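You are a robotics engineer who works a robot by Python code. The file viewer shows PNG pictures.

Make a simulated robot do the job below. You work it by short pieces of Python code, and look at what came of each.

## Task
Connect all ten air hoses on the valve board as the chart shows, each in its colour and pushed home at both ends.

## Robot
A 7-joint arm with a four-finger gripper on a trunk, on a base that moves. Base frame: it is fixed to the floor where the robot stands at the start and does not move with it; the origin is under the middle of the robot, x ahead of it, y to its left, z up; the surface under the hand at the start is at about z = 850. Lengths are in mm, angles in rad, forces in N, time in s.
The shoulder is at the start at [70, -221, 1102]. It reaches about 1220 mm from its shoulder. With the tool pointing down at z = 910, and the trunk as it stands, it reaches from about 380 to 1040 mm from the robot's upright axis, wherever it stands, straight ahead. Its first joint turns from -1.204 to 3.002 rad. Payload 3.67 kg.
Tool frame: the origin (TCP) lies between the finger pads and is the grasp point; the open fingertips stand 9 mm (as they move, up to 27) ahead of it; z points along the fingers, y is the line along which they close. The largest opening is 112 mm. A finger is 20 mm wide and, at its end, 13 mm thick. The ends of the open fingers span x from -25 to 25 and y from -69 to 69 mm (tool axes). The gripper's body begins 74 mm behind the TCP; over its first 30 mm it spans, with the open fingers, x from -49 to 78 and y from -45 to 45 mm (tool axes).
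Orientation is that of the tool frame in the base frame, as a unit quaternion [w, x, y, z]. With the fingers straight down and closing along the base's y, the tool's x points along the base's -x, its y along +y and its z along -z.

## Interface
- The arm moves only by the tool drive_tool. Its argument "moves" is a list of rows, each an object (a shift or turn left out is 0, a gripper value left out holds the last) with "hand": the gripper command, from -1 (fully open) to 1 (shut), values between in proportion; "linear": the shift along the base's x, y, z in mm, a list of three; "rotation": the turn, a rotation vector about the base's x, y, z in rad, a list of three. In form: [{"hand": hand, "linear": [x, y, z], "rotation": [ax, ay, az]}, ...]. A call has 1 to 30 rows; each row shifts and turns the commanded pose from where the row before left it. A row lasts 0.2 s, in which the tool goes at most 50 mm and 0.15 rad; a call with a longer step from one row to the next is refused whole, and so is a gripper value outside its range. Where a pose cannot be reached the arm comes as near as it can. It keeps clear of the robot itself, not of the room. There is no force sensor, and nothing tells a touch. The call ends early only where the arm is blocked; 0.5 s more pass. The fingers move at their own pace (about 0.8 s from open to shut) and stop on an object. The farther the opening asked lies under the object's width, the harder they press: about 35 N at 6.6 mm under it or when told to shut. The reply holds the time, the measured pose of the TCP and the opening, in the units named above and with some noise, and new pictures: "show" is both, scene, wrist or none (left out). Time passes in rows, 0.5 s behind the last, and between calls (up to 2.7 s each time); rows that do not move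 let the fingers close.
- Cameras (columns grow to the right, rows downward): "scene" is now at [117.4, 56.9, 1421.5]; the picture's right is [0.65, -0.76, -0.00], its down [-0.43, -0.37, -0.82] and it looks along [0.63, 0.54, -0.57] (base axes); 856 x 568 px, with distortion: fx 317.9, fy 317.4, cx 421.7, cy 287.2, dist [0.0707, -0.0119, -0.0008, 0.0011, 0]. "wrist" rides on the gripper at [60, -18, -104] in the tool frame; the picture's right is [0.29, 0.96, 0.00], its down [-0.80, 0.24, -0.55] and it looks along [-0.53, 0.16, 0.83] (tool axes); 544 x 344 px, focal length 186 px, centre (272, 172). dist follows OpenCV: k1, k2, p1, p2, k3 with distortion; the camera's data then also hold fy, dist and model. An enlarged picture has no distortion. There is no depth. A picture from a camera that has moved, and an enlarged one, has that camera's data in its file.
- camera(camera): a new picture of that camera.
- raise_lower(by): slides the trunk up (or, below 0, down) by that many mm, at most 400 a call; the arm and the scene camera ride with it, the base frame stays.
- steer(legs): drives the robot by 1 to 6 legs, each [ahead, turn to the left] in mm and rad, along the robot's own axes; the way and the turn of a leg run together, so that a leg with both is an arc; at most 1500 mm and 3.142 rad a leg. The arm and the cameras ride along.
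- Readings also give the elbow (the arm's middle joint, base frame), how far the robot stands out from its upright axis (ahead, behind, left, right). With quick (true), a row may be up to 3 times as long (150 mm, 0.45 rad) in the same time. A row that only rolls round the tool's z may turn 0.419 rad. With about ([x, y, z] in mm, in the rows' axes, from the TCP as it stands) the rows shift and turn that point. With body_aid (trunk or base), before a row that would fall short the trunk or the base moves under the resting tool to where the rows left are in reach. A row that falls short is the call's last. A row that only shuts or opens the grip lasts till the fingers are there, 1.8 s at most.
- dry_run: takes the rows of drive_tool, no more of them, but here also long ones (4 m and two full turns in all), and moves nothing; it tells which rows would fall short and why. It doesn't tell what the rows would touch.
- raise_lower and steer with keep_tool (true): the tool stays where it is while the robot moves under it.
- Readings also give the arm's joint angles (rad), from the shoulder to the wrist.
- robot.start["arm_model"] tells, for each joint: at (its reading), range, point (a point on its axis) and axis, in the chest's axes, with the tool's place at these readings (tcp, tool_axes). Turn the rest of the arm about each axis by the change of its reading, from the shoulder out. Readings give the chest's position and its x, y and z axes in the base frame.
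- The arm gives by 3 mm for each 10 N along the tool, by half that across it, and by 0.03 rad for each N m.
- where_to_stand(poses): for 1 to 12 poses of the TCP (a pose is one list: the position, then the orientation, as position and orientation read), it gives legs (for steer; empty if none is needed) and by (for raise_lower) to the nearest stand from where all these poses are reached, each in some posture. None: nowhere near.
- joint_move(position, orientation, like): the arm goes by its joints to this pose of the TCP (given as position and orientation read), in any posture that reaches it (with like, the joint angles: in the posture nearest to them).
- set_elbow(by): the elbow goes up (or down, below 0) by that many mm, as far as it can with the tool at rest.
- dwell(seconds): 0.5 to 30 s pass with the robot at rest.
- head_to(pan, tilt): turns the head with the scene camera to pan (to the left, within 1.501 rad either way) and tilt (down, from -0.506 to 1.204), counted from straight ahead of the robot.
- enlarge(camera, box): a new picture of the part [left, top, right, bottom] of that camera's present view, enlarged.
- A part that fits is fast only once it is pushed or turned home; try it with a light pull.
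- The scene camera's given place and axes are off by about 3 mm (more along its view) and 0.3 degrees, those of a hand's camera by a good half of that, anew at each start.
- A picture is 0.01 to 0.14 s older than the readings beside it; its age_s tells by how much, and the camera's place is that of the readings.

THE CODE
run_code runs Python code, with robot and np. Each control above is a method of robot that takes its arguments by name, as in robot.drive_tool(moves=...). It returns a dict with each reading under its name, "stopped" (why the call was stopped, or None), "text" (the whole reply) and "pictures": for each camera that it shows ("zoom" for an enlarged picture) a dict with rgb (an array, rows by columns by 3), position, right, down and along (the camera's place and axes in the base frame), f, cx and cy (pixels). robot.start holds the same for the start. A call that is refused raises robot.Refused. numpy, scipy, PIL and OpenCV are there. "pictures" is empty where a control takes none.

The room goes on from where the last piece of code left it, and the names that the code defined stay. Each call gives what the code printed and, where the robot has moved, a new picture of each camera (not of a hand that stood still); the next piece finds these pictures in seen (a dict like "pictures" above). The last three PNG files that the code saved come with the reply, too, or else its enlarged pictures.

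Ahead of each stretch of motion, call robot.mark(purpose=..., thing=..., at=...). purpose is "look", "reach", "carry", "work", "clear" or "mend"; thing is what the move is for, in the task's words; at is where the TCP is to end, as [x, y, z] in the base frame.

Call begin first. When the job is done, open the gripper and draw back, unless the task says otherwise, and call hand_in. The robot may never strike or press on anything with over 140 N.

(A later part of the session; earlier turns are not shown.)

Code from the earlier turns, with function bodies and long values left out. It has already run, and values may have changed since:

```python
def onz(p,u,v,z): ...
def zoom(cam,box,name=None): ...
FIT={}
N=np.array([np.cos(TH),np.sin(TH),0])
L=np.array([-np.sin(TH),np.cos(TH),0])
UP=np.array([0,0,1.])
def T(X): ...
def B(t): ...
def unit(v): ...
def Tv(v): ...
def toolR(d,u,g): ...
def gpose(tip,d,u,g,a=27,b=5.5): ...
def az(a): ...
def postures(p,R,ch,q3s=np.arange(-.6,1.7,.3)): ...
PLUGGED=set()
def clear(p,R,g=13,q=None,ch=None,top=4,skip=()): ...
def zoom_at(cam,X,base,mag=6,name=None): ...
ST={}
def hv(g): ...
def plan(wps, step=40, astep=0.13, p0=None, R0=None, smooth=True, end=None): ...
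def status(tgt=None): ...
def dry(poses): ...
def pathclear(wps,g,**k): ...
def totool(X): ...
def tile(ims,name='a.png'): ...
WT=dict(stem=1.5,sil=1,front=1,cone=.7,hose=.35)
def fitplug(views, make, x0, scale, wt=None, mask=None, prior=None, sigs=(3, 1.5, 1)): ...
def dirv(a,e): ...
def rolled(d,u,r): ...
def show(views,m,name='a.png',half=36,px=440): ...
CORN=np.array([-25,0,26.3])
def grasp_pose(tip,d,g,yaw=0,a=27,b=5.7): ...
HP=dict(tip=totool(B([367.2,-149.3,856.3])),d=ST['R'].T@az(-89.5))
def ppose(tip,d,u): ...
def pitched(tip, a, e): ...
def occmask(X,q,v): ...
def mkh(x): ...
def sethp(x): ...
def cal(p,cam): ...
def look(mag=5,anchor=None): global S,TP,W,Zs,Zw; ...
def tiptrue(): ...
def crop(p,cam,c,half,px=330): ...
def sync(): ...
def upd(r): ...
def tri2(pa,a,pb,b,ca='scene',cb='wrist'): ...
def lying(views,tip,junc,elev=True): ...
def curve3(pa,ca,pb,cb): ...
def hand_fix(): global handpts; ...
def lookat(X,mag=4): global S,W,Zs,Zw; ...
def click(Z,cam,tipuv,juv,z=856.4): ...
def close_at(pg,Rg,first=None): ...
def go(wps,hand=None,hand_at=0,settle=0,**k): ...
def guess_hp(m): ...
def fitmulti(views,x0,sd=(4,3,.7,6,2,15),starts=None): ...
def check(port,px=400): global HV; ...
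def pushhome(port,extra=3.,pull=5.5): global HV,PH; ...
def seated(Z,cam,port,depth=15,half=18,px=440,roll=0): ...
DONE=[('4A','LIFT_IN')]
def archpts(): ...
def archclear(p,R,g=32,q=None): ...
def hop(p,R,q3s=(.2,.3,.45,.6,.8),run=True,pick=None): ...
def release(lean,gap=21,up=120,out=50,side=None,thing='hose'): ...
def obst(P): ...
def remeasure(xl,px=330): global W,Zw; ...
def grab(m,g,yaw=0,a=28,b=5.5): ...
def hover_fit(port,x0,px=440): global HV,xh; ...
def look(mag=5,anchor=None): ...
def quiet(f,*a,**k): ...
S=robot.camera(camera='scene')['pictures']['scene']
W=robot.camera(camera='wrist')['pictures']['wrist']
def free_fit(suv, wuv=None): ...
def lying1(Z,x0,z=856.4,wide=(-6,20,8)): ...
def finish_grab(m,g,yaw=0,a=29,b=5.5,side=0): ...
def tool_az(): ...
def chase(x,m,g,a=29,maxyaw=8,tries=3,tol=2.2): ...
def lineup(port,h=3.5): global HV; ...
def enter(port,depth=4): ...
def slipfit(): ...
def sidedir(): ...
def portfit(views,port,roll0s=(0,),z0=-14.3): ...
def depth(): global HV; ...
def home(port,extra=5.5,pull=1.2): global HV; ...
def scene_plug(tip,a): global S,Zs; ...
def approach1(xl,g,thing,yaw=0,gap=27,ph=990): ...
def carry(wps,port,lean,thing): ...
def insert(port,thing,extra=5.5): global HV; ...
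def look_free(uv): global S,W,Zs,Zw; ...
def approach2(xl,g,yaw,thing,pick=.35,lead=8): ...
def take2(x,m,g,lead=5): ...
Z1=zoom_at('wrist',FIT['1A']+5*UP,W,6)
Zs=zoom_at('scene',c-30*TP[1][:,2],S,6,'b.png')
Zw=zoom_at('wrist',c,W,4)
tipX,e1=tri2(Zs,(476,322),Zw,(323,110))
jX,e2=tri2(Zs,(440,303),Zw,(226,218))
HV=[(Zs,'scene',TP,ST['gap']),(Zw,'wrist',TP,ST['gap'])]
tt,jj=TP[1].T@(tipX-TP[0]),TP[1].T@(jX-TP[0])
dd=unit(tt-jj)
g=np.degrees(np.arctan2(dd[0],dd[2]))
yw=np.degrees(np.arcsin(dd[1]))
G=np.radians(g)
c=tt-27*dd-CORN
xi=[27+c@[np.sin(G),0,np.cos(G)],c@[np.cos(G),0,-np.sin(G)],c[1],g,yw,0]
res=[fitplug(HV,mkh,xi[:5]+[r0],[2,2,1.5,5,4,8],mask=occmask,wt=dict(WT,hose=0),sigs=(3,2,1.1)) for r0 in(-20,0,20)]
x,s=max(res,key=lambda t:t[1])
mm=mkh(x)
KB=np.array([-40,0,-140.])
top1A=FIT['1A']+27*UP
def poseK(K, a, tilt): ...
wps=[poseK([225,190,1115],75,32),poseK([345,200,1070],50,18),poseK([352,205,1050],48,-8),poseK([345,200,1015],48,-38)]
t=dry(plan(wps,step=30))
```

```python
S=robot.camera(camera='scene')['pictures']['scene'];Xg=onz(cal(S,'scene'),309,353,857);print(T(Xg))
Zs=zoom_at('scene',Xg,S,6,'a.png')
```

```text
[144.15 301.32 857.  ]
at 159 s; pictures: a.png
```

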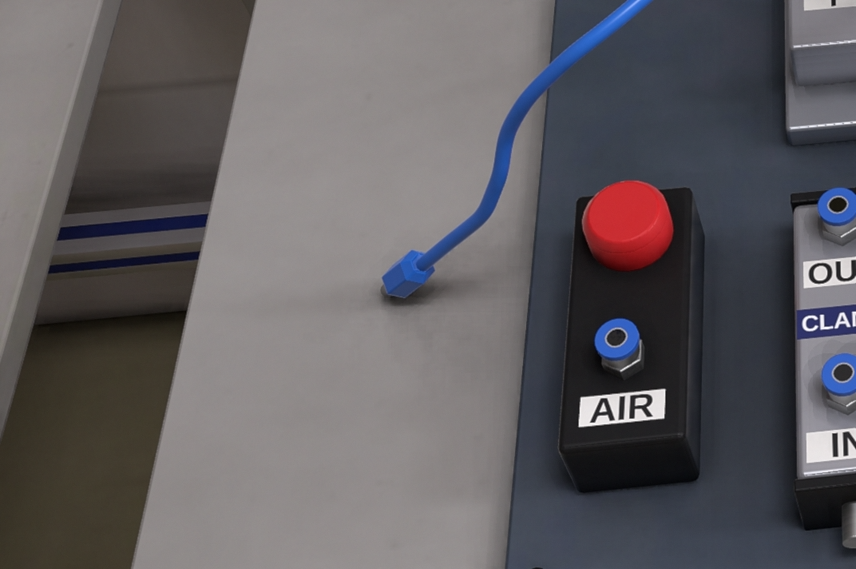

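```python
tip0=T(onz(cal(Zs,'scene'),383,293,852));print(tip0)
mk=lambda x:(B([x[0],x[1],852.]),dirv(x[2],x[3]),rolled(dirv(x[2],x[3]),dirv(x[2],x[3]+90),x[4]))
res=[fitplug([(Zs,'scene')],mk,[tip0[0],tip0[1],a,e,r0],[1.5,1.5,5,5,8],sigs=(2.5,1.2),wt=dict(WT,hose=.5)) for a in(80,100,120) for e in(-45,-60) for r0 in(0,30)]
res.sort(key=lambda t:-t[1])
for x,s in res[:3]:print(x,round(s,1))
xs=res[0][0];ms=mk(xs);show([(Zs,'scene')],ms,px=400,half=32)
pg,Rg=gpose(ms[0],ms[1],dirv(xs[2],xs[3]+90),24,28,5);print(clear(pg,Rg,30),Tv(Rg[:,2]))
```

```text
[141.52 316.06 852.  ]
[141.93 315.71  74.35 -50.66  19.61] 72.1
[141.92 315.71  74.4  -50.64  19.61] 72.1
[141.91 315.72  74.43 -50.64  19.62] 72.1
[(19.8, 'A', 'table'), (27.8, 'Bf', 'table'), (34.4, 'A', 'board'), (46.7, 'knuck', 'air')] [ 0.07  0.25 -0.96]
at 159 s; pictures: a.png
```

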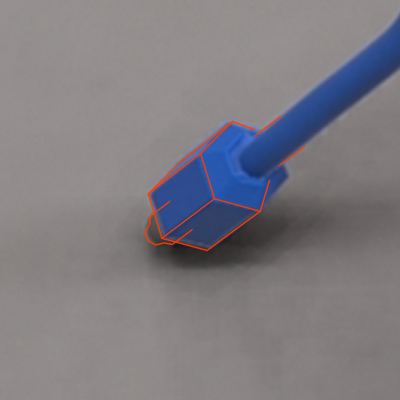

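```python
u2=dirv(xs[2],xs[3]+90);robot.mark(purpose='mend',thing='free end of blue hose from 1A',at=pg.tolist())
wps=[(B([370,335,1010]),toolR(-UP,az(58),-25)),(B([190,350,1000]),Rg),(pg+28*u2+10*UP,Rg,25)]
t=dry(plan(wps));print(t)
if 'every row' in t: go(wps,hand=hv(36),settle=1)
lookat(ms[0]-20*ms[1])
```

```text
every row is in reach
t=161.6 T=[147.  329.2 930.5] gap=35.5 q=[ 2.02 -0.1   0.86  1.86  1.74  0.52  0.47] elb=[ 117.  -70. 1482.] stopped=None err=[ 0.39 -3.1   0.29] rot=[0.04 0.32 0.16]
at 162 s; pictures: scene, wrist, a.png
```

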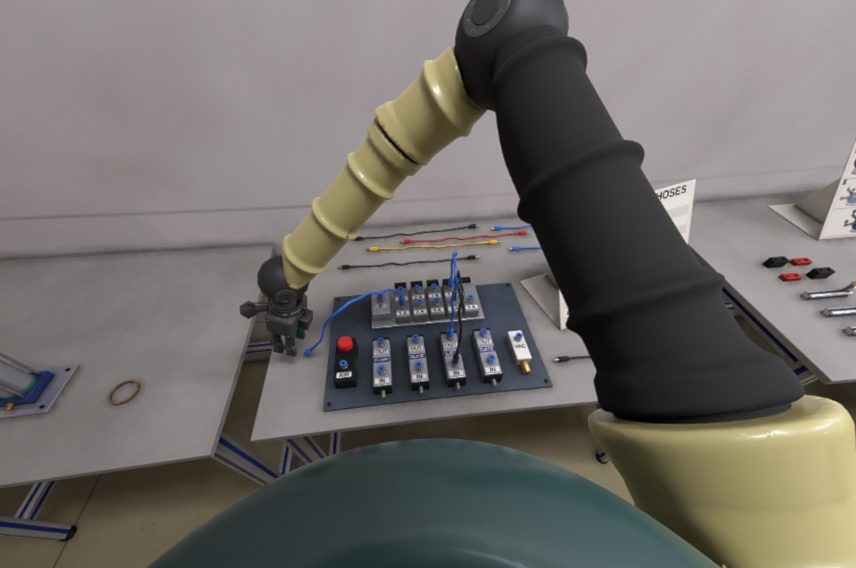

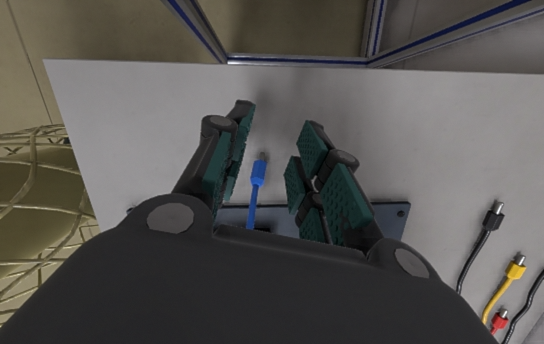

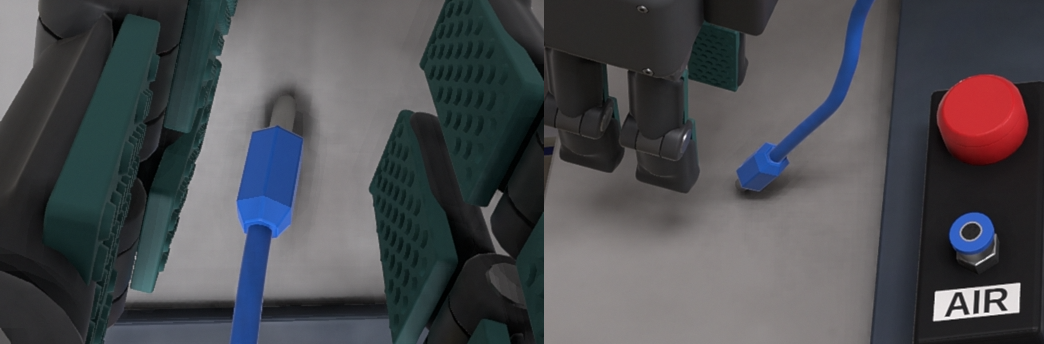

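```python
def fit3(views,x0):
    mk=lambda x:(B(x[:3]),dirv(x[3],x[4]),rolled(dirv(x[3],x[4]),dirv(x[3],x[4]+90),x[5]))
    vs=[(v[0],v[1],(np.zeros(3),np.eye(3))) for v in views];msk=lambda X,q_,v_:occmask(X,q_,(0,0,(ST['p'],ST['R']),ST['gap']))
    res=[fitplug(vs,mk,list(x0[:5])+[r0],[1.5,1.5,1.5,4,4,8],sigs=(4,2,1.1),wt=dict(WT,hose=0),mask=msk) for r0 in(-20,0,20)]
    x,s=max(res,key=lambda t:t[1]);print('fit3',x,round(s,1));show(vs,mk(x),px=300,half=30);return x,mk(x)
x3,m3=fit3([(Zs,'scene'),(Zw,'wrist')],[xs[0],xs[1],852,xs[2],xs[3]])
u2=dirv(x3[3],x3[4]+90);pg,Rg=gpose(m3[0],m3[1],u2,24,28,6);print(clear(pg,Rg,36))
go([(pg+8*u2,Rg,15),(pg,Rg,8)],settle=1)
W=robot.camera(camera='wrist')['pictures']['wrist'];S=robot.camera(camera='scene')['pictures']['scene'];c=m3[0]-20*m3[1]
Zw=zoom_at('wrist',c,W,4);Zs=zoom_at('scene',c,S,6)
x3,m3=fit3([(Zs,'scene'),(Zw,'wrist')],x3);print('in hand',np.array(guess_hp(m3)),totool(m3[0]-27*m3[1]))
```

```text
fit3 [143.12 315.27 849.84  72.49 -54.13 -39.76] 125.5
[(18.4, 'A', 'table'), (24.5, 'Bf', 'table'), (32.3, 'A', 'board'), (47.8, 'knuck', 'air')]
t=162.5 T=[142.4 315.4 898.8] gap=35.5 q=[ 2.   -0.13  0.82  1.86  1.72  0.53  0.53] elb=[ 122.  -56. 1469.] stopped=None err=[-0.04  2.23 -1.14] rot=[ 0.13 -0.22 -0.21]
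fit3 [143.   315.15 848.51  72.05 -56.06  18.74] 93.8
in hand [26.56  4.9   0.   21.89  0.    0.  ] [-20.61   0.48  24.07]
at 163 s; pictures: scene, wrist, a.png
```

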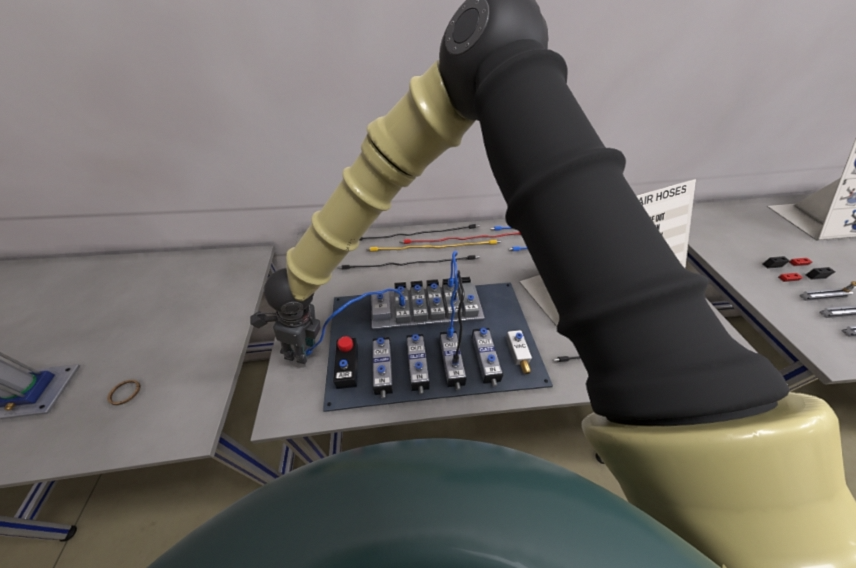

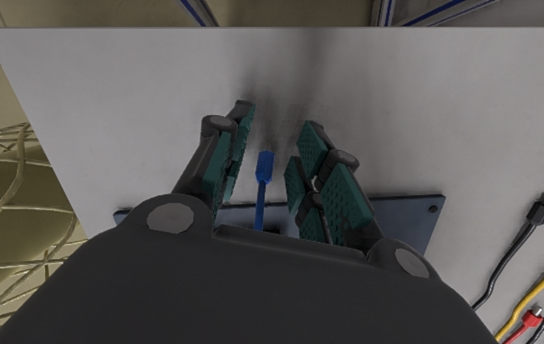

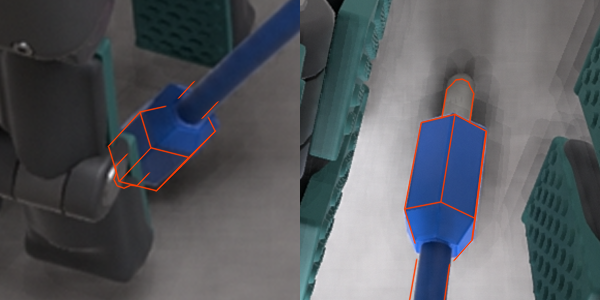

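```python
r=robot.drive_tool(moves=[{'linear':(-1.2*m3[1]-.7*u2).tolist()},{'hand':1}]);upd(r);status();x0=guess_hp(m3);print(np.array(x0));sethp(x0)
port='SLIDE_OUT';lean=160
robot.mark(purpose='mend',thing='blue hose to SLIDE OUT',at=ppose(FIT[port]-15*UP,-UP,az(lean))[0].tolist())
wps=[(ST['p']+40*UP-10*L,ST['R'],25),pitched(B([135,255,965]),78,75),pitched(B([125,190,975]),85,90)]
print(pathclear(wps,15));go(wps,settle=1)
HV=look(5,'CLAMP_OUT');xh=fitmulti(HV,x0,sd=(4,3,1,6,3,40));sethp(xh);show(HV,mkh(xh),px=400,half=30)
```

```text
t=163.2 T=[143.4 313.7 898.3] gap=14.7 q=[ 2.   -0.13  0.82  1.86  1.72  0.53  0.53] elb=[ 121.  -58. 1470.] stopped=None
[26.91  6.27  0.   21.91  0.    0.  ]
(40.9, 'A', 'table')
t=165.4 T=[ 126.9  220.3 1019.3] gap=14.7 q=[ 2.13 -0.11  0.93  1.84  2.11  1.22  0.05] elb=[  93.  -64. 1535.] stopped=None err=[-0.46  3.69  2.27] rot=[-0.32  0.14  0.1 ]
  fit [28.82  5.27 -0.11 25.58  0.06 16.86] 73.2
  fit [28.8   5.31 -0.12 25.44  0.07 16.79] 73.2
  fit [28.36  5.4  -0.18 24.6   3.23 13.99] 66.1
  fit [28.48  5.5  -0.22 24.46  2.62 12.36] 65.4
at 165 s; pictures: scene, wrist, a.png
```

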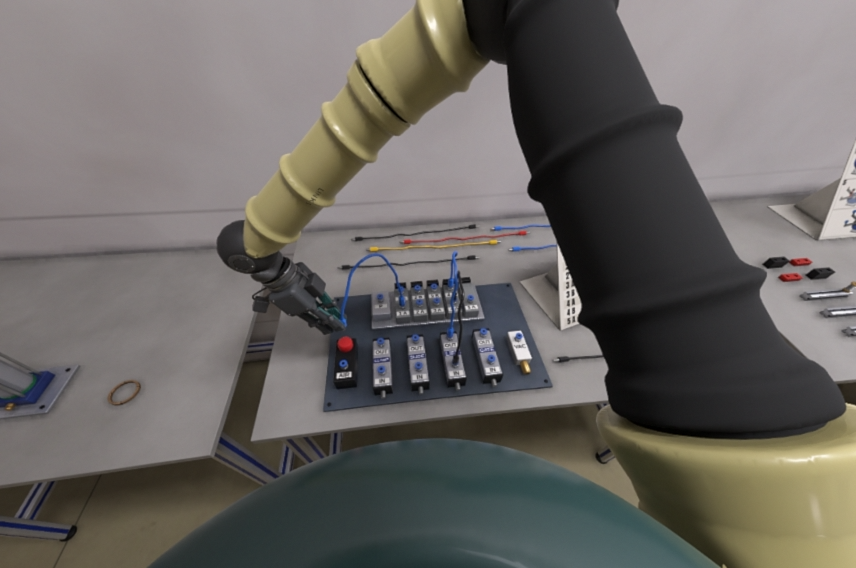

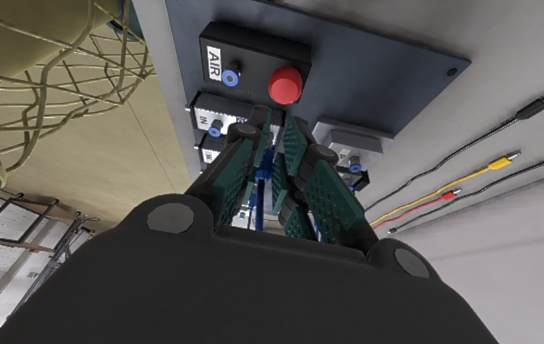

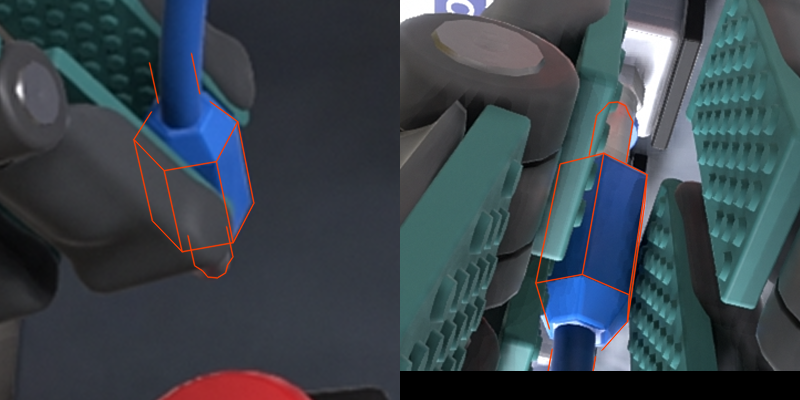

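```python
lean=155
wps=[pitched(B([100,115,975]),125,90),pitched(B([112,48,950]),lean,90),ppose(FIT[port]+13*UP,-UP,az(lean))+(20,)]
def hover_keep(port,px=360):
    global HV
    HV=look(5,port);x0=HP['x'].copy()
    x,s=fitplug(HV,mkh,x0,[1,1,.6,3,2,6],mask=occmask,prior=lambda x:2*(((x-x0)/[1.2,.7,1,2,3,15])**2).sum(),sigs=(2,1.1),wt=dict(WT,hose=0));print(x0,x,round(s,1));sethp(x)
    print('tip rel',Tv(tiptrue()[0]-FIT[port]),Tv(tiptrue()[1]));show(HV,mkh(x),px=px,half=30)
if carry(wps,port,lean,'blue hose to SLIDE OUT'): hover_keep(port)
```

```text
path (28.7, 'Bf', 'SLIDE_IN') 12 arch [223, 194, 166, 136, 101, 70]
every row is in reach
t=168.4 T=[ 98.4  44.2 963.7] gap=14.7 q=[ 2.2   0.09  0.68  2.36  1.2   0.95 -0.47] elb=[  78. -172. 1564.] stopped=None err=[-1.6  -3.04 -2.22] rot=[ 0.1   0.18 -0.06]
[28.82  5.27 -0.11 25.58  0.06 16.86] [29.04  5.28 -0.28 26.59  0.49 19.21] 36.9
tip rel [-2.09 -2.35 10.64] [-0.01  0.02 -1.  ]
at 168 s; pictures: scene, wrist, a.png
```

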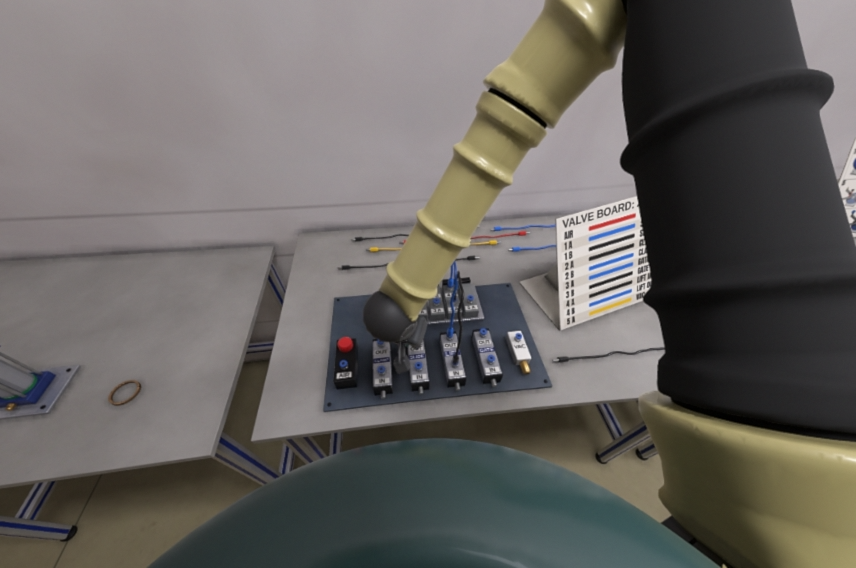

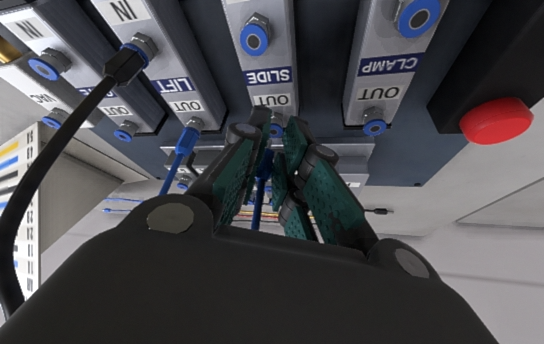

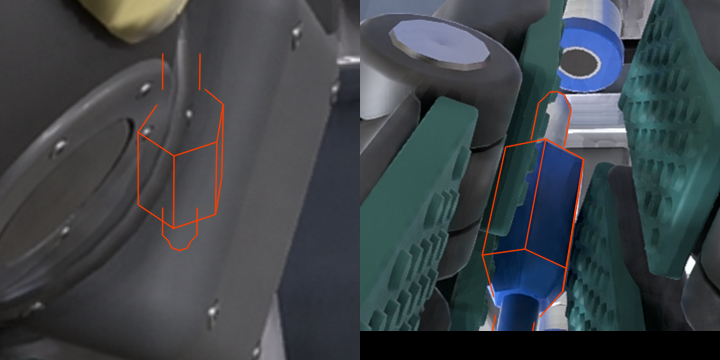

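```python
ok=insert(port,'blue hose into SLIDE OUT');print(ok)
```

```text
clear [(7.3, 'A', 'SLIDE_OUT'), (11.6, 'Bf', 'cyl'), (13.7, 'Bf', 'SLIDE_OUT')]
lined up [-0.11  0.66  3.72]
entered: tip rel [ 0.24 -0.22 -3.69] slip [-0.13 -0.16  0.05 -0.73 -0.06 -0.07]
pushed: tip rel [ -0.8    0.04 -16.06] over 4.4
light pull: tip rel [ -0.85   0.07 -16.04] rose 0.02
True
at 173 s; pictures: scene, wrist, a.png
```

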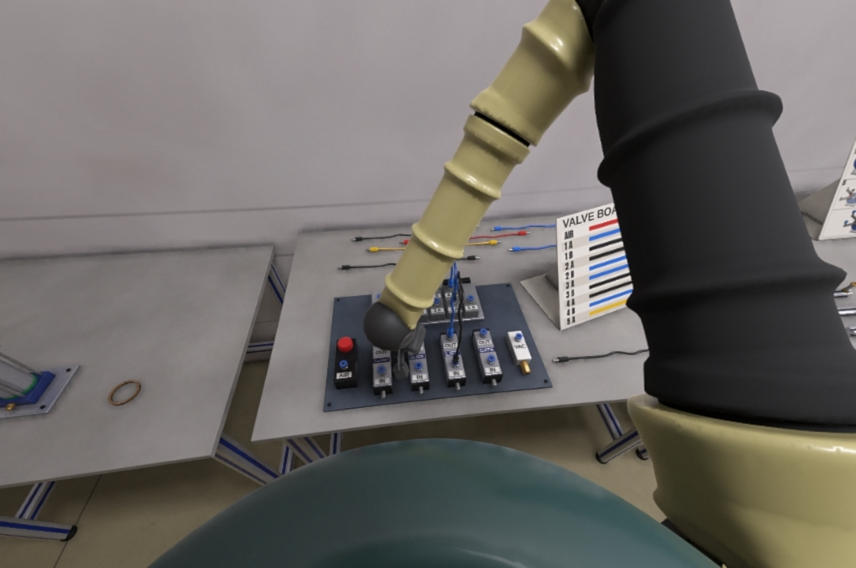

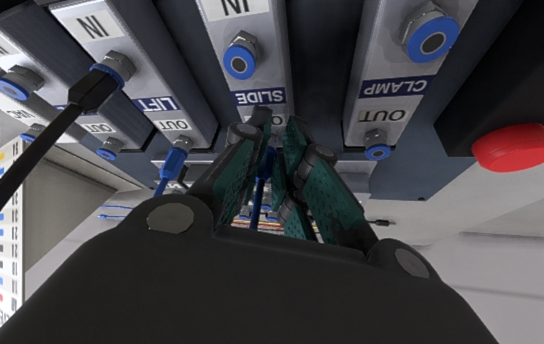

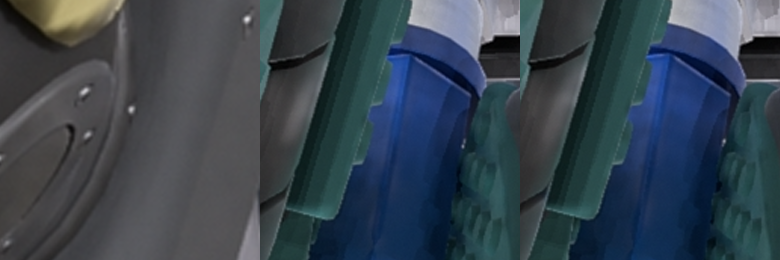

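```python
PLUGGED.add(port);DONE.append(('1A',port))
u=az(lean);robot.mark(purpose='clear',thing='blue hose at SLIDE OUT',at=(ST['p']+150*UP+120*L).tolist())
r=robot.drive_tool(moves=[{'hand':hv(22)},{'linear':(10*UP+10*u).tolist()},{'linear':(12*UP+10*u+8*L).tolist(),'hand':hv(28)}]);upd(r);status()
W=robot.camera(camera='wrist')['pictures']['wrist'];Z=zoom_at('wrist',FIT[port]+25*UP,W,3,'a.png')
```

```text
t=174.0 T=[ 82.1  63.4 960. ] gap=28.1 q=[ 2.19  0.04  0.72  2.37  1.2   0.98 -0.42] elb=[  84. -149. 1561.] stopped=None
at 174 s; pictures: scene, wrist, a.png
```

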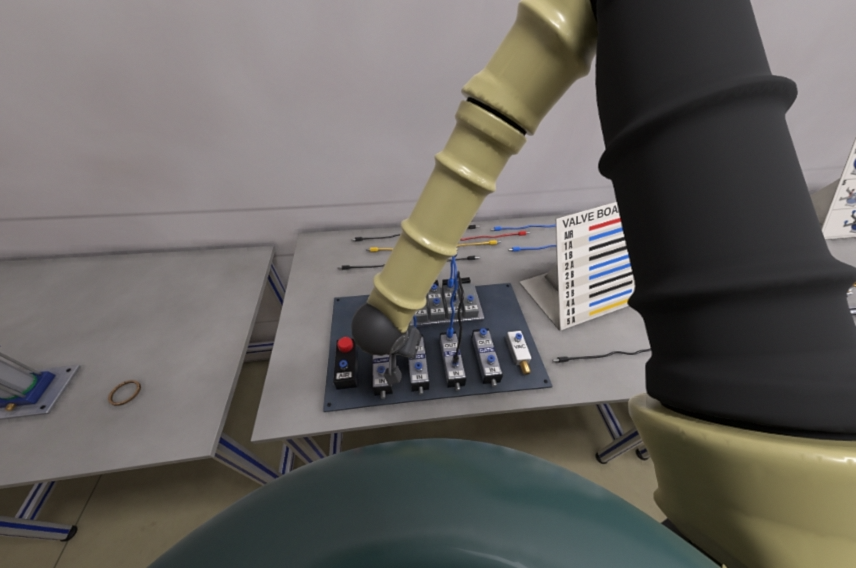

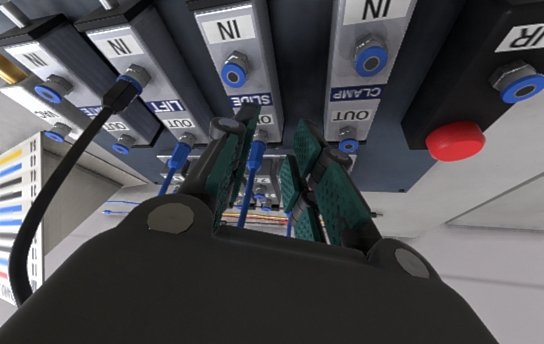

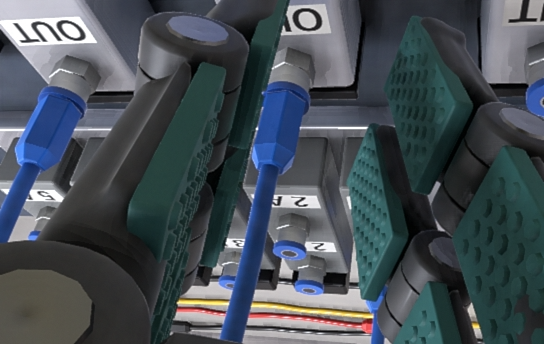

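```python
wps=[(B([85,130,1010]),toolR(-UP,az(135),26)),(B([190,200,1110]),toolR(-UP,az(85),26)),(B([330,150,1110]),toolR(-UP,az(40),15))]
print([archclear(p,R,28) for p,R in plan(wps)]);t=dry(plan(wps));print(t)
if 'every row' in t:
    go(wps);zoom('scene',[340,240,500,346],'c.png');xl=scene_plug((444,-208),-91)
    if approach1(xl,21,'black hose',gap=28): x,m=remeasure(xl,260)
```

```text
[31, 49, 65, 70, 79, 88, 98, 99, 103, 104, 95, 90, 89, 92, 99, 109]
every row is in reach
t=177.7 T=[ 330.6  149.5 1110.7] gap=28.1 q=[2.13 0.05 0.82 1.44 2.39 1.32 0.23] elb=[  99. -148. 1535.] stopped=None err=[ 0.6  -0.51  0.72] rot=[-0.29 -0.06 -0.01]
scene plug (array([ 444.  , -206.59,  -85.2 ]), np.float64(75.10802514059485))
[(1.0, 'A', 'table'), (14.4, 'knuck', 'table'), (22.3, 'body', 'table'), (29.0, 'Bf', 'table')]
hop to [ 2.09 -0.01  0.3   1.43  1.92  1.24  2.43] clear (105.7, 'A', '4B') arch [109, 102, 103, 114, 109, 97, 92, 97, 102, 109, 114] [[329.0, 151.0, 1112.0], [357.0, 93.0, 1077.0], [382.0, 31.0, 1050.0], [404.0, -33.0, 1032.0], [424.0, -98.0, 1022.0], [440.0, -162.0, 1021.0]]
t=181.6 T=[ 441.  -162.4 1020.3] gap=28.1 q=[ 2.09 -0.01  0.3   1.43  1.92  1.24  2.43] elb=[ 114. -134. 1508.] stopped=None err=[ 0.7  -0.48 -0.41] rot=[0.1  0.14 0.14]
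every row is in reach
t=183.2 T=[ 440.  -161.7  899.5] gap=28.1 q=[ 1.81 -0.19  0.14  1.24  1.82  1.4   2.59] elb=[ 148.  -46. 1363.] stopped=None err=[-0.32  0.91  0.5 ] rot=[-0.11 -0.12 -0.1 ]
lying [ 443.77 -206.97  -90.46    5.98] 49.6
ahead 29.6 side -2.4 corner z 866.7
at 183 s; pictures: scene, wrist, c.png, b.png, a.png
```

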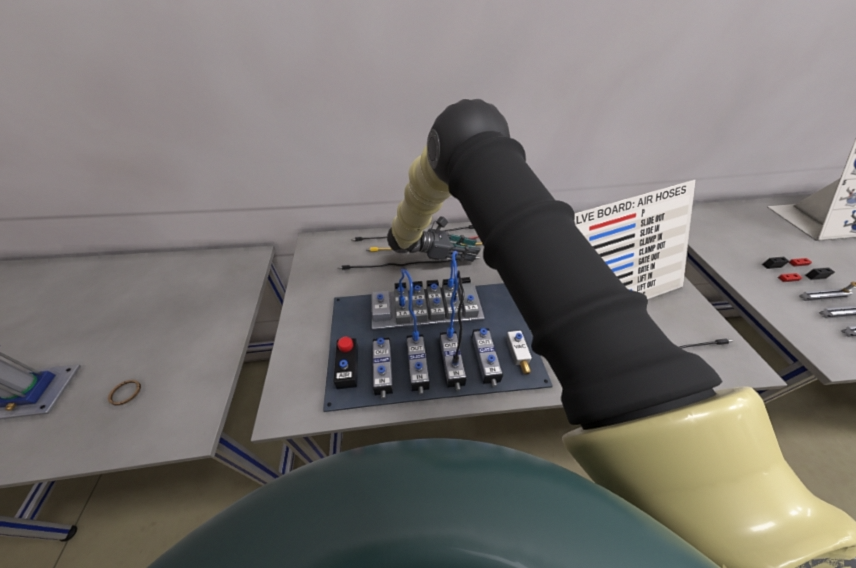

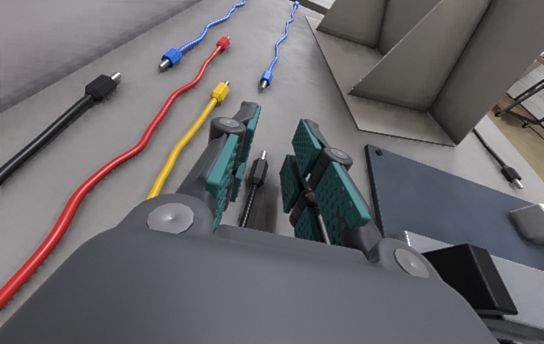

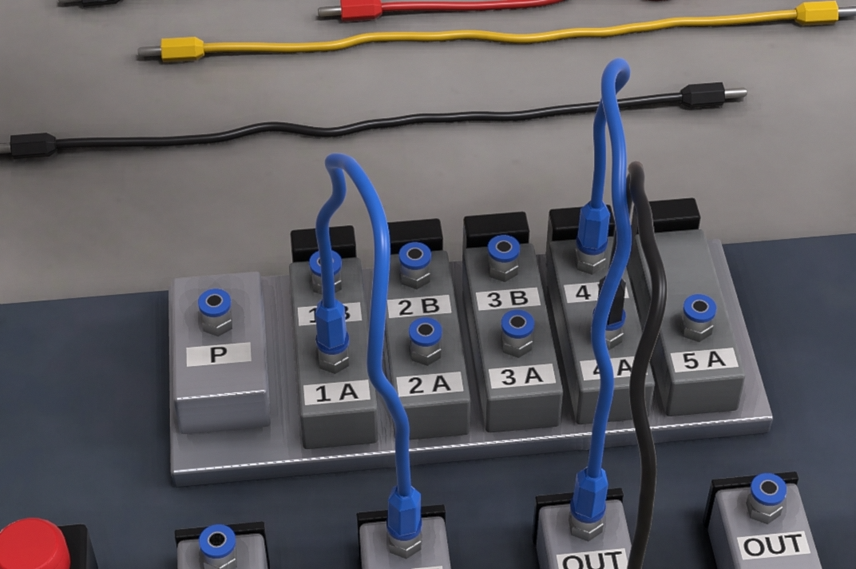

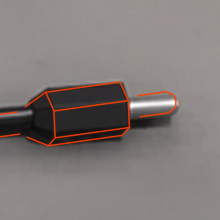

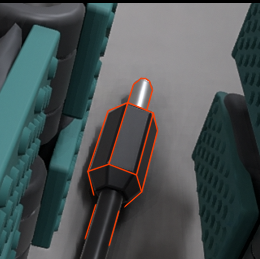

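```python
x0=grab(m,21,2,a=28.5);print(np.array(x0))
port='1B';lean=-38
wps=[(ST['p']+30*UP,ST['R'],25),pitched(B([440,-160,935]),-85,30),pitched(B([390,-30,965]),-60,75),pitched(B([315,50,960]),lean,90),ppose(FIT[port]+13*UP,-UP,az(lean))+(20,)]
if 14<ST['gap']<16.5 and carry(wps,port,lean,'black hose to 1B'): hover_fit(port,x0,px=360)
```

```text
t=184.2 T=[ 444.4 -162.6  884.4] gap=28.1 q=[ 1.76 -0.18  0.14  1.18  1.85  1.44  2.58] elb=[ 155.  -52. 1341.] stopped=None err=[0.81 0.31 0.69] rot=[-0.05 -0.17  0.11]
corner z 851.6
t=184.8 T=[ 442.3 -162.1  883.1] gap=15.1 q=[ 1.76 -0.18  0.14  1.18  1.84  1.44  2.58] elb=[ 155.  -52. 1341.] stopped=None err=[-1.29  0.81 -0.53] rot=[-0.02 -0.1   0.1 ]
corner z 850.4
[29.32  5.02  0.   20.98  0.    0.  ]
path (13.5, 'A', 'table') 18 arch [116, 112, 109, 100, 95, 92, 87, 85, 53]
every row is in reach
t=189.0 T=[304.4  38.3 977.6] gap=15.1 q=[1.88 0.45 0.92 1.63 2.28 1.07 1.45] elb=[ 108. -347. 1404.] stopped=None err=[ 3.06 -4.09  0.5 ] rot=[0.14 0.07 0.27]
  fit [29.71  4.55 -0.2  22.27  2.75  2.98] 79.7
  fit [29.77  4.51 -0.18 22.27  2.75  3.19] 79.7
  fit [29.68  4.61 -0.19 22.16  2.82  3.41] 79.6
  fit [29.67  4.58 -0.21 22.09  2.85  2.79] 79.6
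tip rel [ 2.35 -5.6  12.58] [-0.01 -0.05 -1.  ]
at 190 s; pictures: scene, wrist, a.png
```

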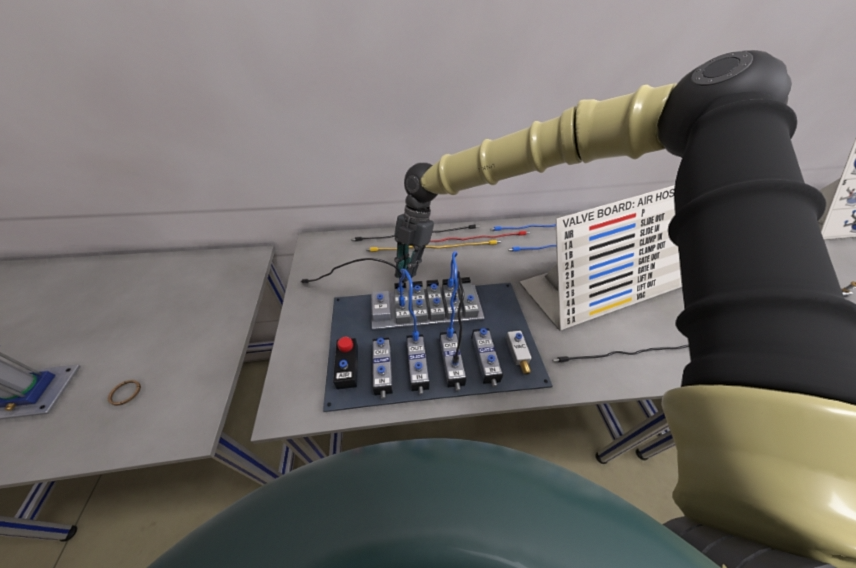

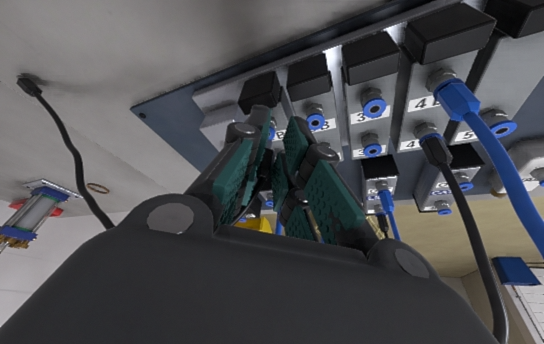

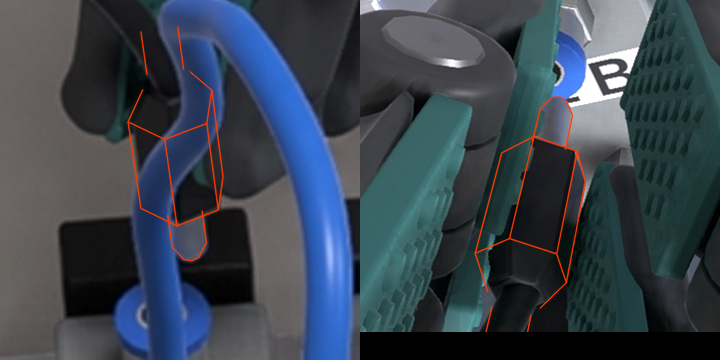

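```python
ok=insert(port,'black hose into 1B');print(ok)
```

```text
clear [(4.1, 'Bf', 'sol'), (7.5, 'Bf', '2B'), (9.2, 'A', '1B')]
lined up [-0.79  0.78  4.44]
entered: tip rel [-0.19 -0.04 -2.89] slip [-0.02 -0.01 -0.17  0.09  0.18  0.9 ]
pushed: tip rel [ -0.15   0.1  -15.02] over 5.5
light pull: tip rel [ -0.14   0.05 -15.09] rose -0.07
True
at 194 s; pictures: scene, wrist, a.png
```

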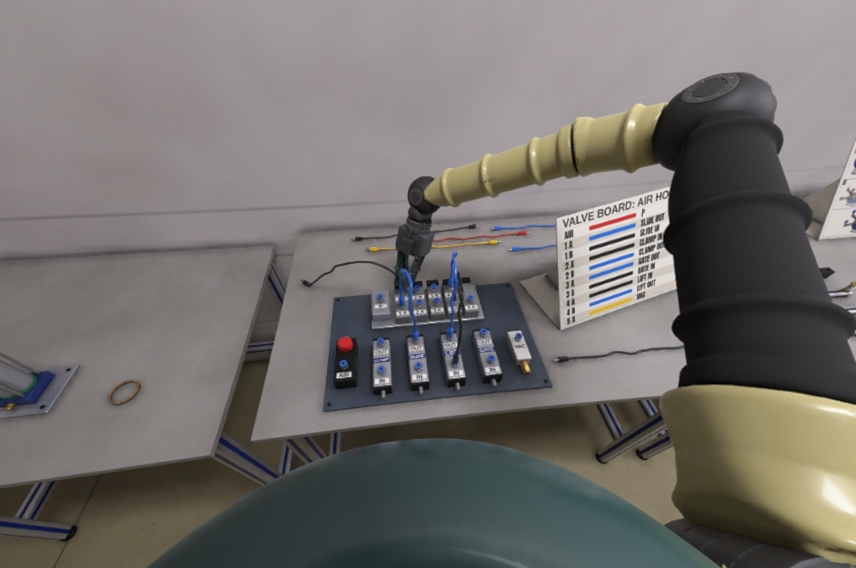

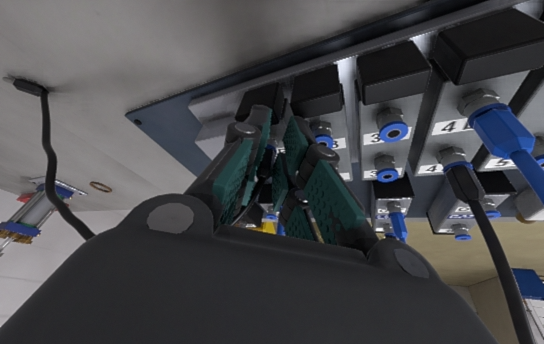

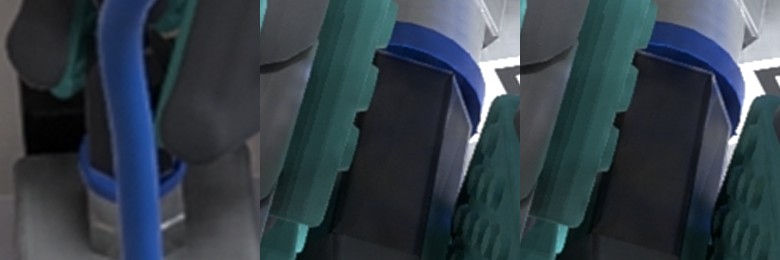

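```python
PLUGGED.add(port)
release(lean,gap=20,up=150,out=60,side=60*L+40*N,thing='black hose at 1B')
look_free((307,283))
```

```text
t=196.4 T=[ 388.2   65.2 1100.6] gap=29.7 q=[1.93 0.38 1.03 1.38 2.41 1.28 1.36] elb=[ 115. -313. 1436.] stopped=None
[386.07 334.94 857.  ]
at 196 s; pictures: scene, wrist, a.png
```

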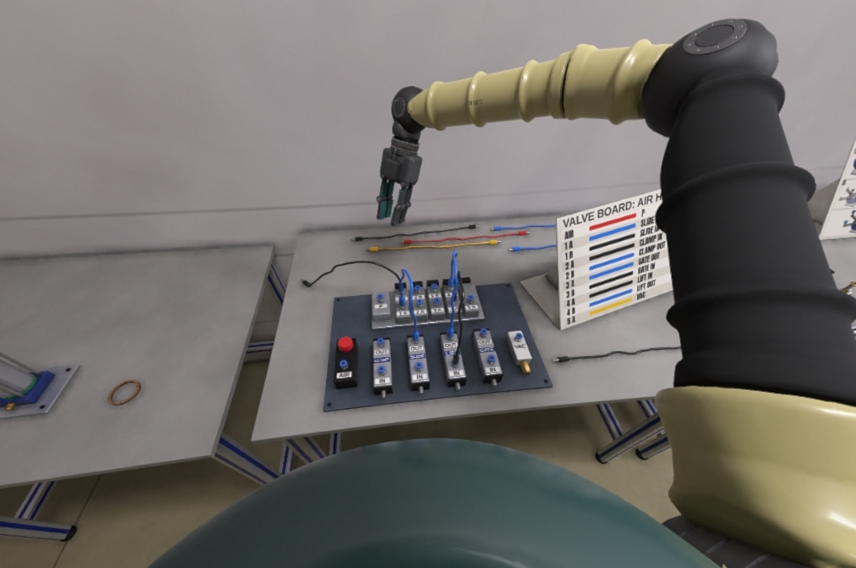

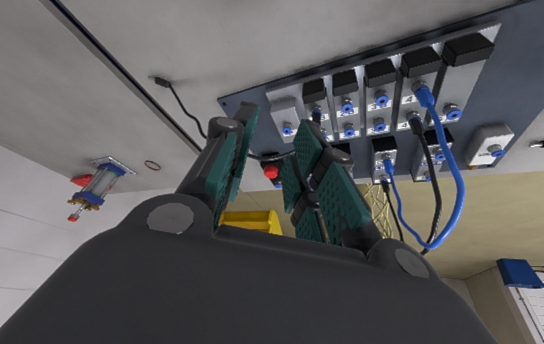

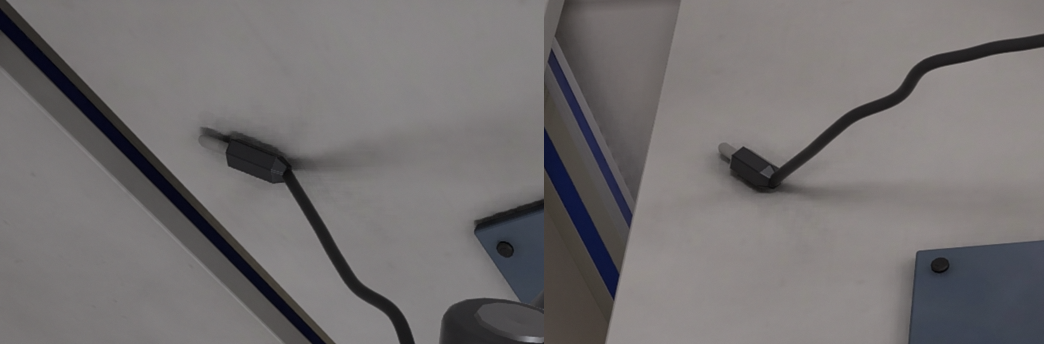

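```python
xf=free_fit([(719,144),(774,179)],[(199,138),(288,170)])
xl=[xf[0],xf[1],xf[3]];G2=33
pg,Rg=grasp_pose(B([xl[0],xl[1],856.5])+12*az(xl[2]),az(xl[2]),G2,7,a=29,b=5.3)
for qq,m_,e in postures(pg,Rg,ST['ch'],[.15,.3,.45,.6,.8]):
    if m_>0:print(qq,e.round(),archclear(pg,Rg,30,qq))
```

```text
[405.79 357.84 856.62] 0.3 [378.95 327.36 855.64] 0.1
plug [405.28 357.92 856.57  47.31  -0.4    5.17] 108.3
[ 1.96 -0.35  0.3   1.55  2.49 -0.59  0.14] [ 108.   41. 1432.] 43
[ 1.91 -0.21  0.45  1.55  2.56 -0.49 -0.12] [ 134.  -24. 1414.] 26
[ 1.83 -0.09  0.6   1.55 -0.45  0.41  2.71] [ 152.  -84. 1383.] 7
[ 1.83 -0.09  0.6   1.55  2.69 -0.41 -0.44] [ 152.  -84. 1383.] 7
[ 1.71  0.05  0.8   1.55 -0.17  0.35  2.2 ] [ 163. -151. 1328.] -16
at 196 s; pictures: b.png
```

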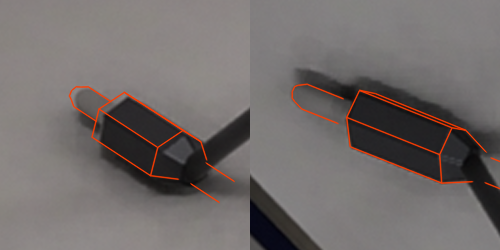

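```python
def approach2(xl,g,yaw,thing,q3s=(.3,.4,.5),lead=8,h=160):
    d=az(xl[2]);pg,Rg=grasp_pose(B([xl[0],xl[1],856.5]),d,g,yaw,a=29,b=5.3);print(clear(pg,Rg,30),'arch',archclear(pg,Rg))
    robot.mark(purpose='reach',thing=thing,at=pg.tolist())
    if hop(pg+h*UP+30*d,Rg,q3s=q3s,pick=.4):
        wps=[(pg+60*UP+22*d,Rg),(pg+11*UP+lead*d,Rg,20)]
        t=dry(plan(wps));print(t)
        if 'every row' in t: go(wps,settle=1);print('arch now',archclear(ST['p'],ST['R'],30,ST['q']));return True
def take2(x,m,g,lead=6):
    yaw=np.clip(tool_az()-x[2],-9,9);pg,Rg=grasp_pose(m[0],m[1],g,yaw,a=29-lead,b=5.2);cl=clear(pg,Rg,ST['gap'],top=2,skip=('table',));print(cl)
    if cl[0][0]<0:return x,m,None
    go([(pg,Rg,8)],settle=1);x,m=remeasure(x,260)
    c=ST['p']+ST['R']@CORN;ah=(m[0]-c)@m[1];ok=True
    if not(23.5<ah<33.5) or abs(tool_az()-x[2])>16: x,m,ok=chase(x,m,g,maxyaw=11,tries=2,tol=3.5)
    return x,m,(finish_grab(m,g,tool_az()-x[2],a=28.5) if ok else None)
if approach2(xl,G2,7,'free end of black hose from 1B'): x,m=remeasure(xl,260)
```

```text
[(0.8, 'A', 'table'), (21.8, 'knuck', 'table'), (26.0, 'Bf', 'table'), (41.1, 'body', 'board')] arch 77
hop to [ 2.17 -0.21  0.5   1.62  2.46 -0.37  0.11] clear (138.2, 'A', '1B') arch [118, 133, 150, 159, 166, 164, 157, 147, 139, 133, 125] [[387.0, 66.0, 1099.0], [400.0, 150.0, 1070.0], [408.0, 220.0, 1048.0], [412.0, 277.0, 1037.0], [410.0, 321.0, 1036.0], [401.0, 352.0, 1046.0]]
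t=199.8 T=[ 402.1  350.5 1046.1] gap=29.7 q=[ 2.17 -0.22  0.49  1.62  2.43 -0.38  0.15] elb=[  78.  -20. 1538.] stopped=None err=[ 1.06 -1.33 -0.36] rot=[-0.01  0.18  0.1 ]
every row is in reach
t=201.7 T=[385.  334.8 898.1] gap=29.7 q=[ 1.96 -0.27  0.39  1.57  2.53 -0.54 -0.  ] elb=[ 119.    5. 1437.] stopped=None err=[-1.14 -0.87  0.56] rot=[-0.17 -0.08  0.11]
arch now 36
lying [417.01 362.92  28.33 -12.6 ] 48.3
ahead 34.0 side -2.3 corner z 862.7
at 202 s; pictures: scene, wrist, a.png
```

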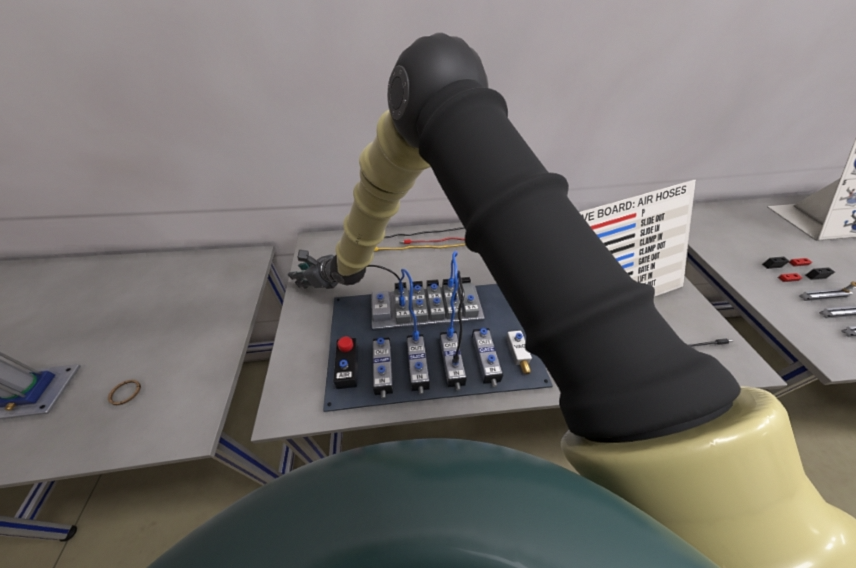

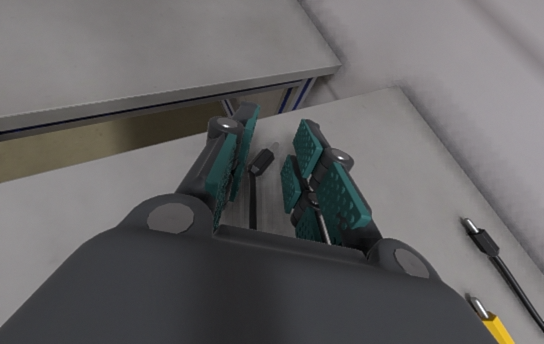

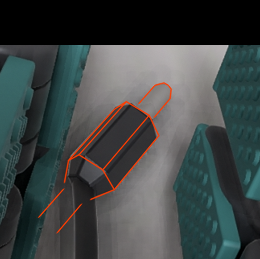

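```python
pg,Rg=grasp_pose(m[0],m[1],G2,14,a=25,b=5.2);print(clear(pg,Rg,30));t=dry(plan([(pg,Rg,8)],astep=.08));print(t)
if 'every row' in t:
    go([(pg,Rg,8)],settle=1,astep=.08);print('arch now',archclear(ST['p'],ST['R'],30,ST['q']));x,m=remeasure(x,330);print(tool_az())
```

```text
[(0.8, 'A', 'table'), (21.8, 'knuck', 'table'), (26.0, 'Bf', 'table'), (41.1, 'body', 'board')]
every row is in reach
t=203.1 T=[390.1 344.5 886.4] gap=29.7 q=[ 1.98 -0.41  0.32  1.57  2.86 -0.6  -0.02] elb=[  95.   69. 1438.] stopped=None err=[ 1.29 -0.89 -0.12] rot=[0.64 0.53 0.75]
arch now 69
lying [427.   365.12  10.78  -8.09] 44.6
ahead 33.3 side -3.8 corner z 851.1
43.614356706616256
at 203 s; pictures: scene, wrist, a.png
```

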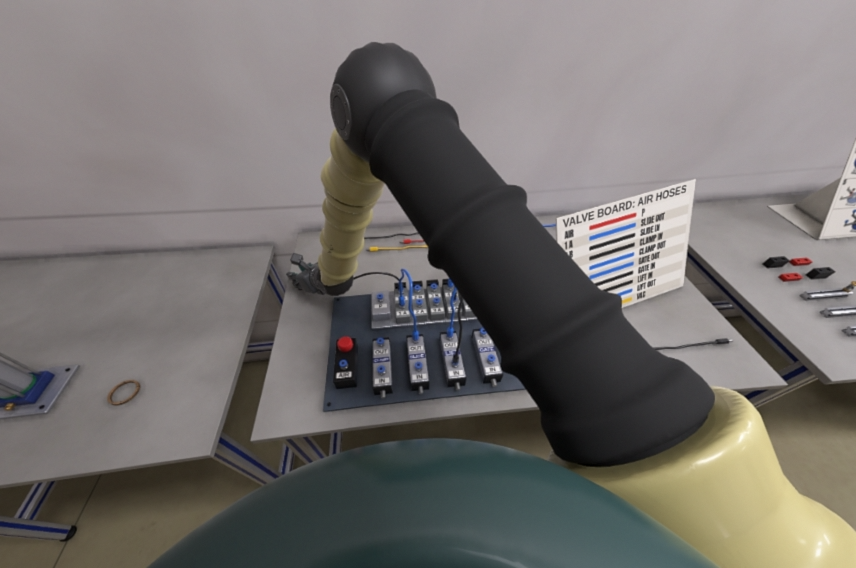

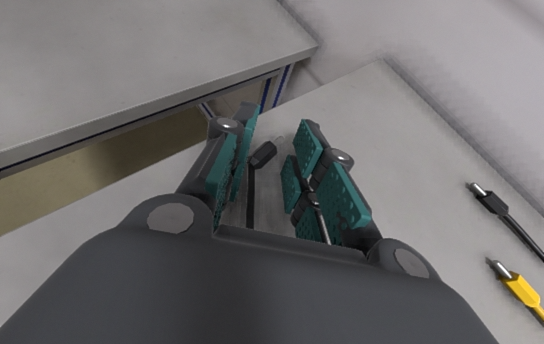

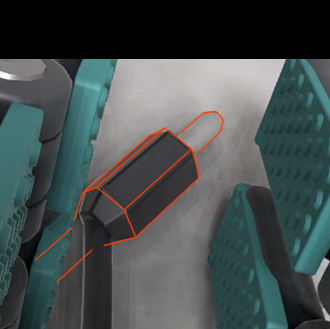

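```python
f=az(tool_az());rv=UP*np.radians(2.5)
r=robot.drive_tool(moves=[{'linear':(7*f).tolist(),'rotation':rv.tolist(),'hand':hv(25)},{'linear':(2*f).tolist(),'hand':hv(19.5)},{'linear':[0,0,0]}]);upd(r);status()
c=T(ST['p']+ST['R']@CORN+29*f);x,m=remeasure([c[0],c[1],tool_az()-8],330);print(tool_az())
```

```text
t=203.9 T=[395.1 353.2 887.7] gap=19.8 q=[ 1.96 -0.37  0.36  1.54  2.86 -0.56 -0.1 ] elb=[ 104.   53. 1428.] stopped=None
lying [427.26 375.29  37.47  24.5 ] 23.5
ahead 30.6 side 3.6 corner z 852.4
44.66165970856405
at 204 s; pictures: scene, wrist, a.png
```

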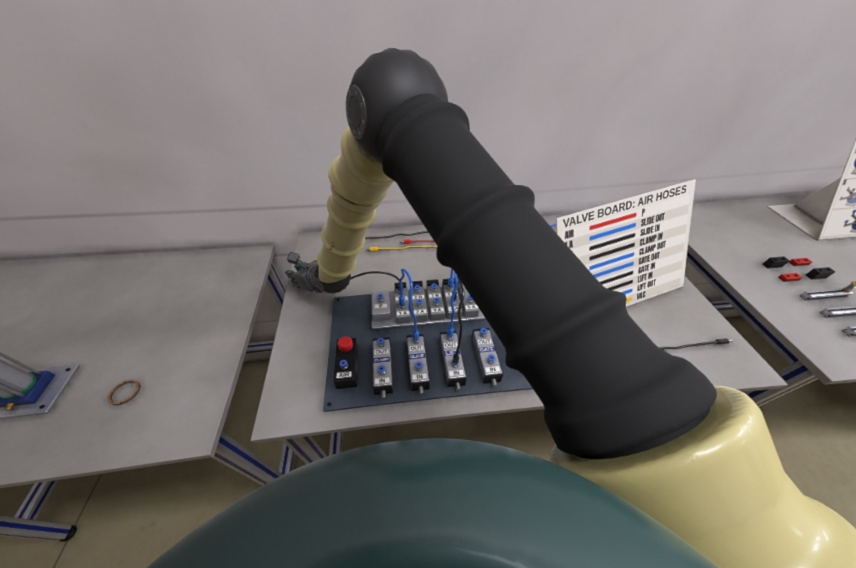

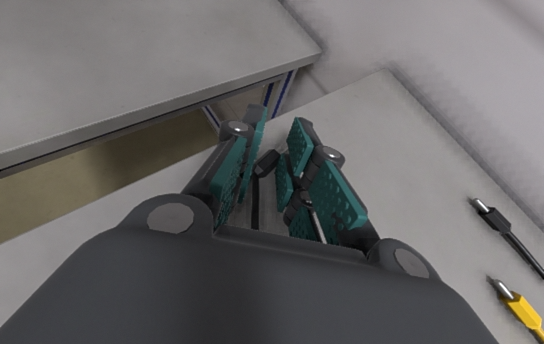

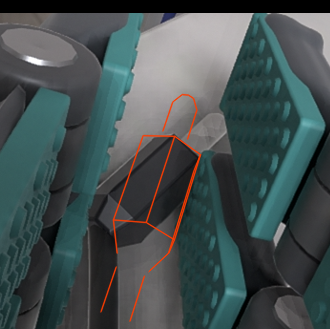

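```python
def intool2(m):
    f=az(tool_az());w=np.cross(f,UP);c=ST['p']+ST['R']@CORN
    return {k:np.round([(m[0]-s*m[1]-c)@f,(m[0]-s*m[1]-c)@w],1).tolist() for k,s in(('tip',0),('front',15),('rear',36),('junc',42))}
x,m=remeasure([429,365,12],330);print(tool_az(),intool2(m))
```

```text
lying [431.26 367.14  12.24  -9.09] 35.7
ahead 31.2 side 1.1 corner z 852.4
44.66165970856405 {'tip': [27.1, 15.6], 'front': [14.4, 7.5], 'rear': [-3.3, -3.7], 'junc': [-8.4, -6.9]}
at 204 s; pictures: a.png
```

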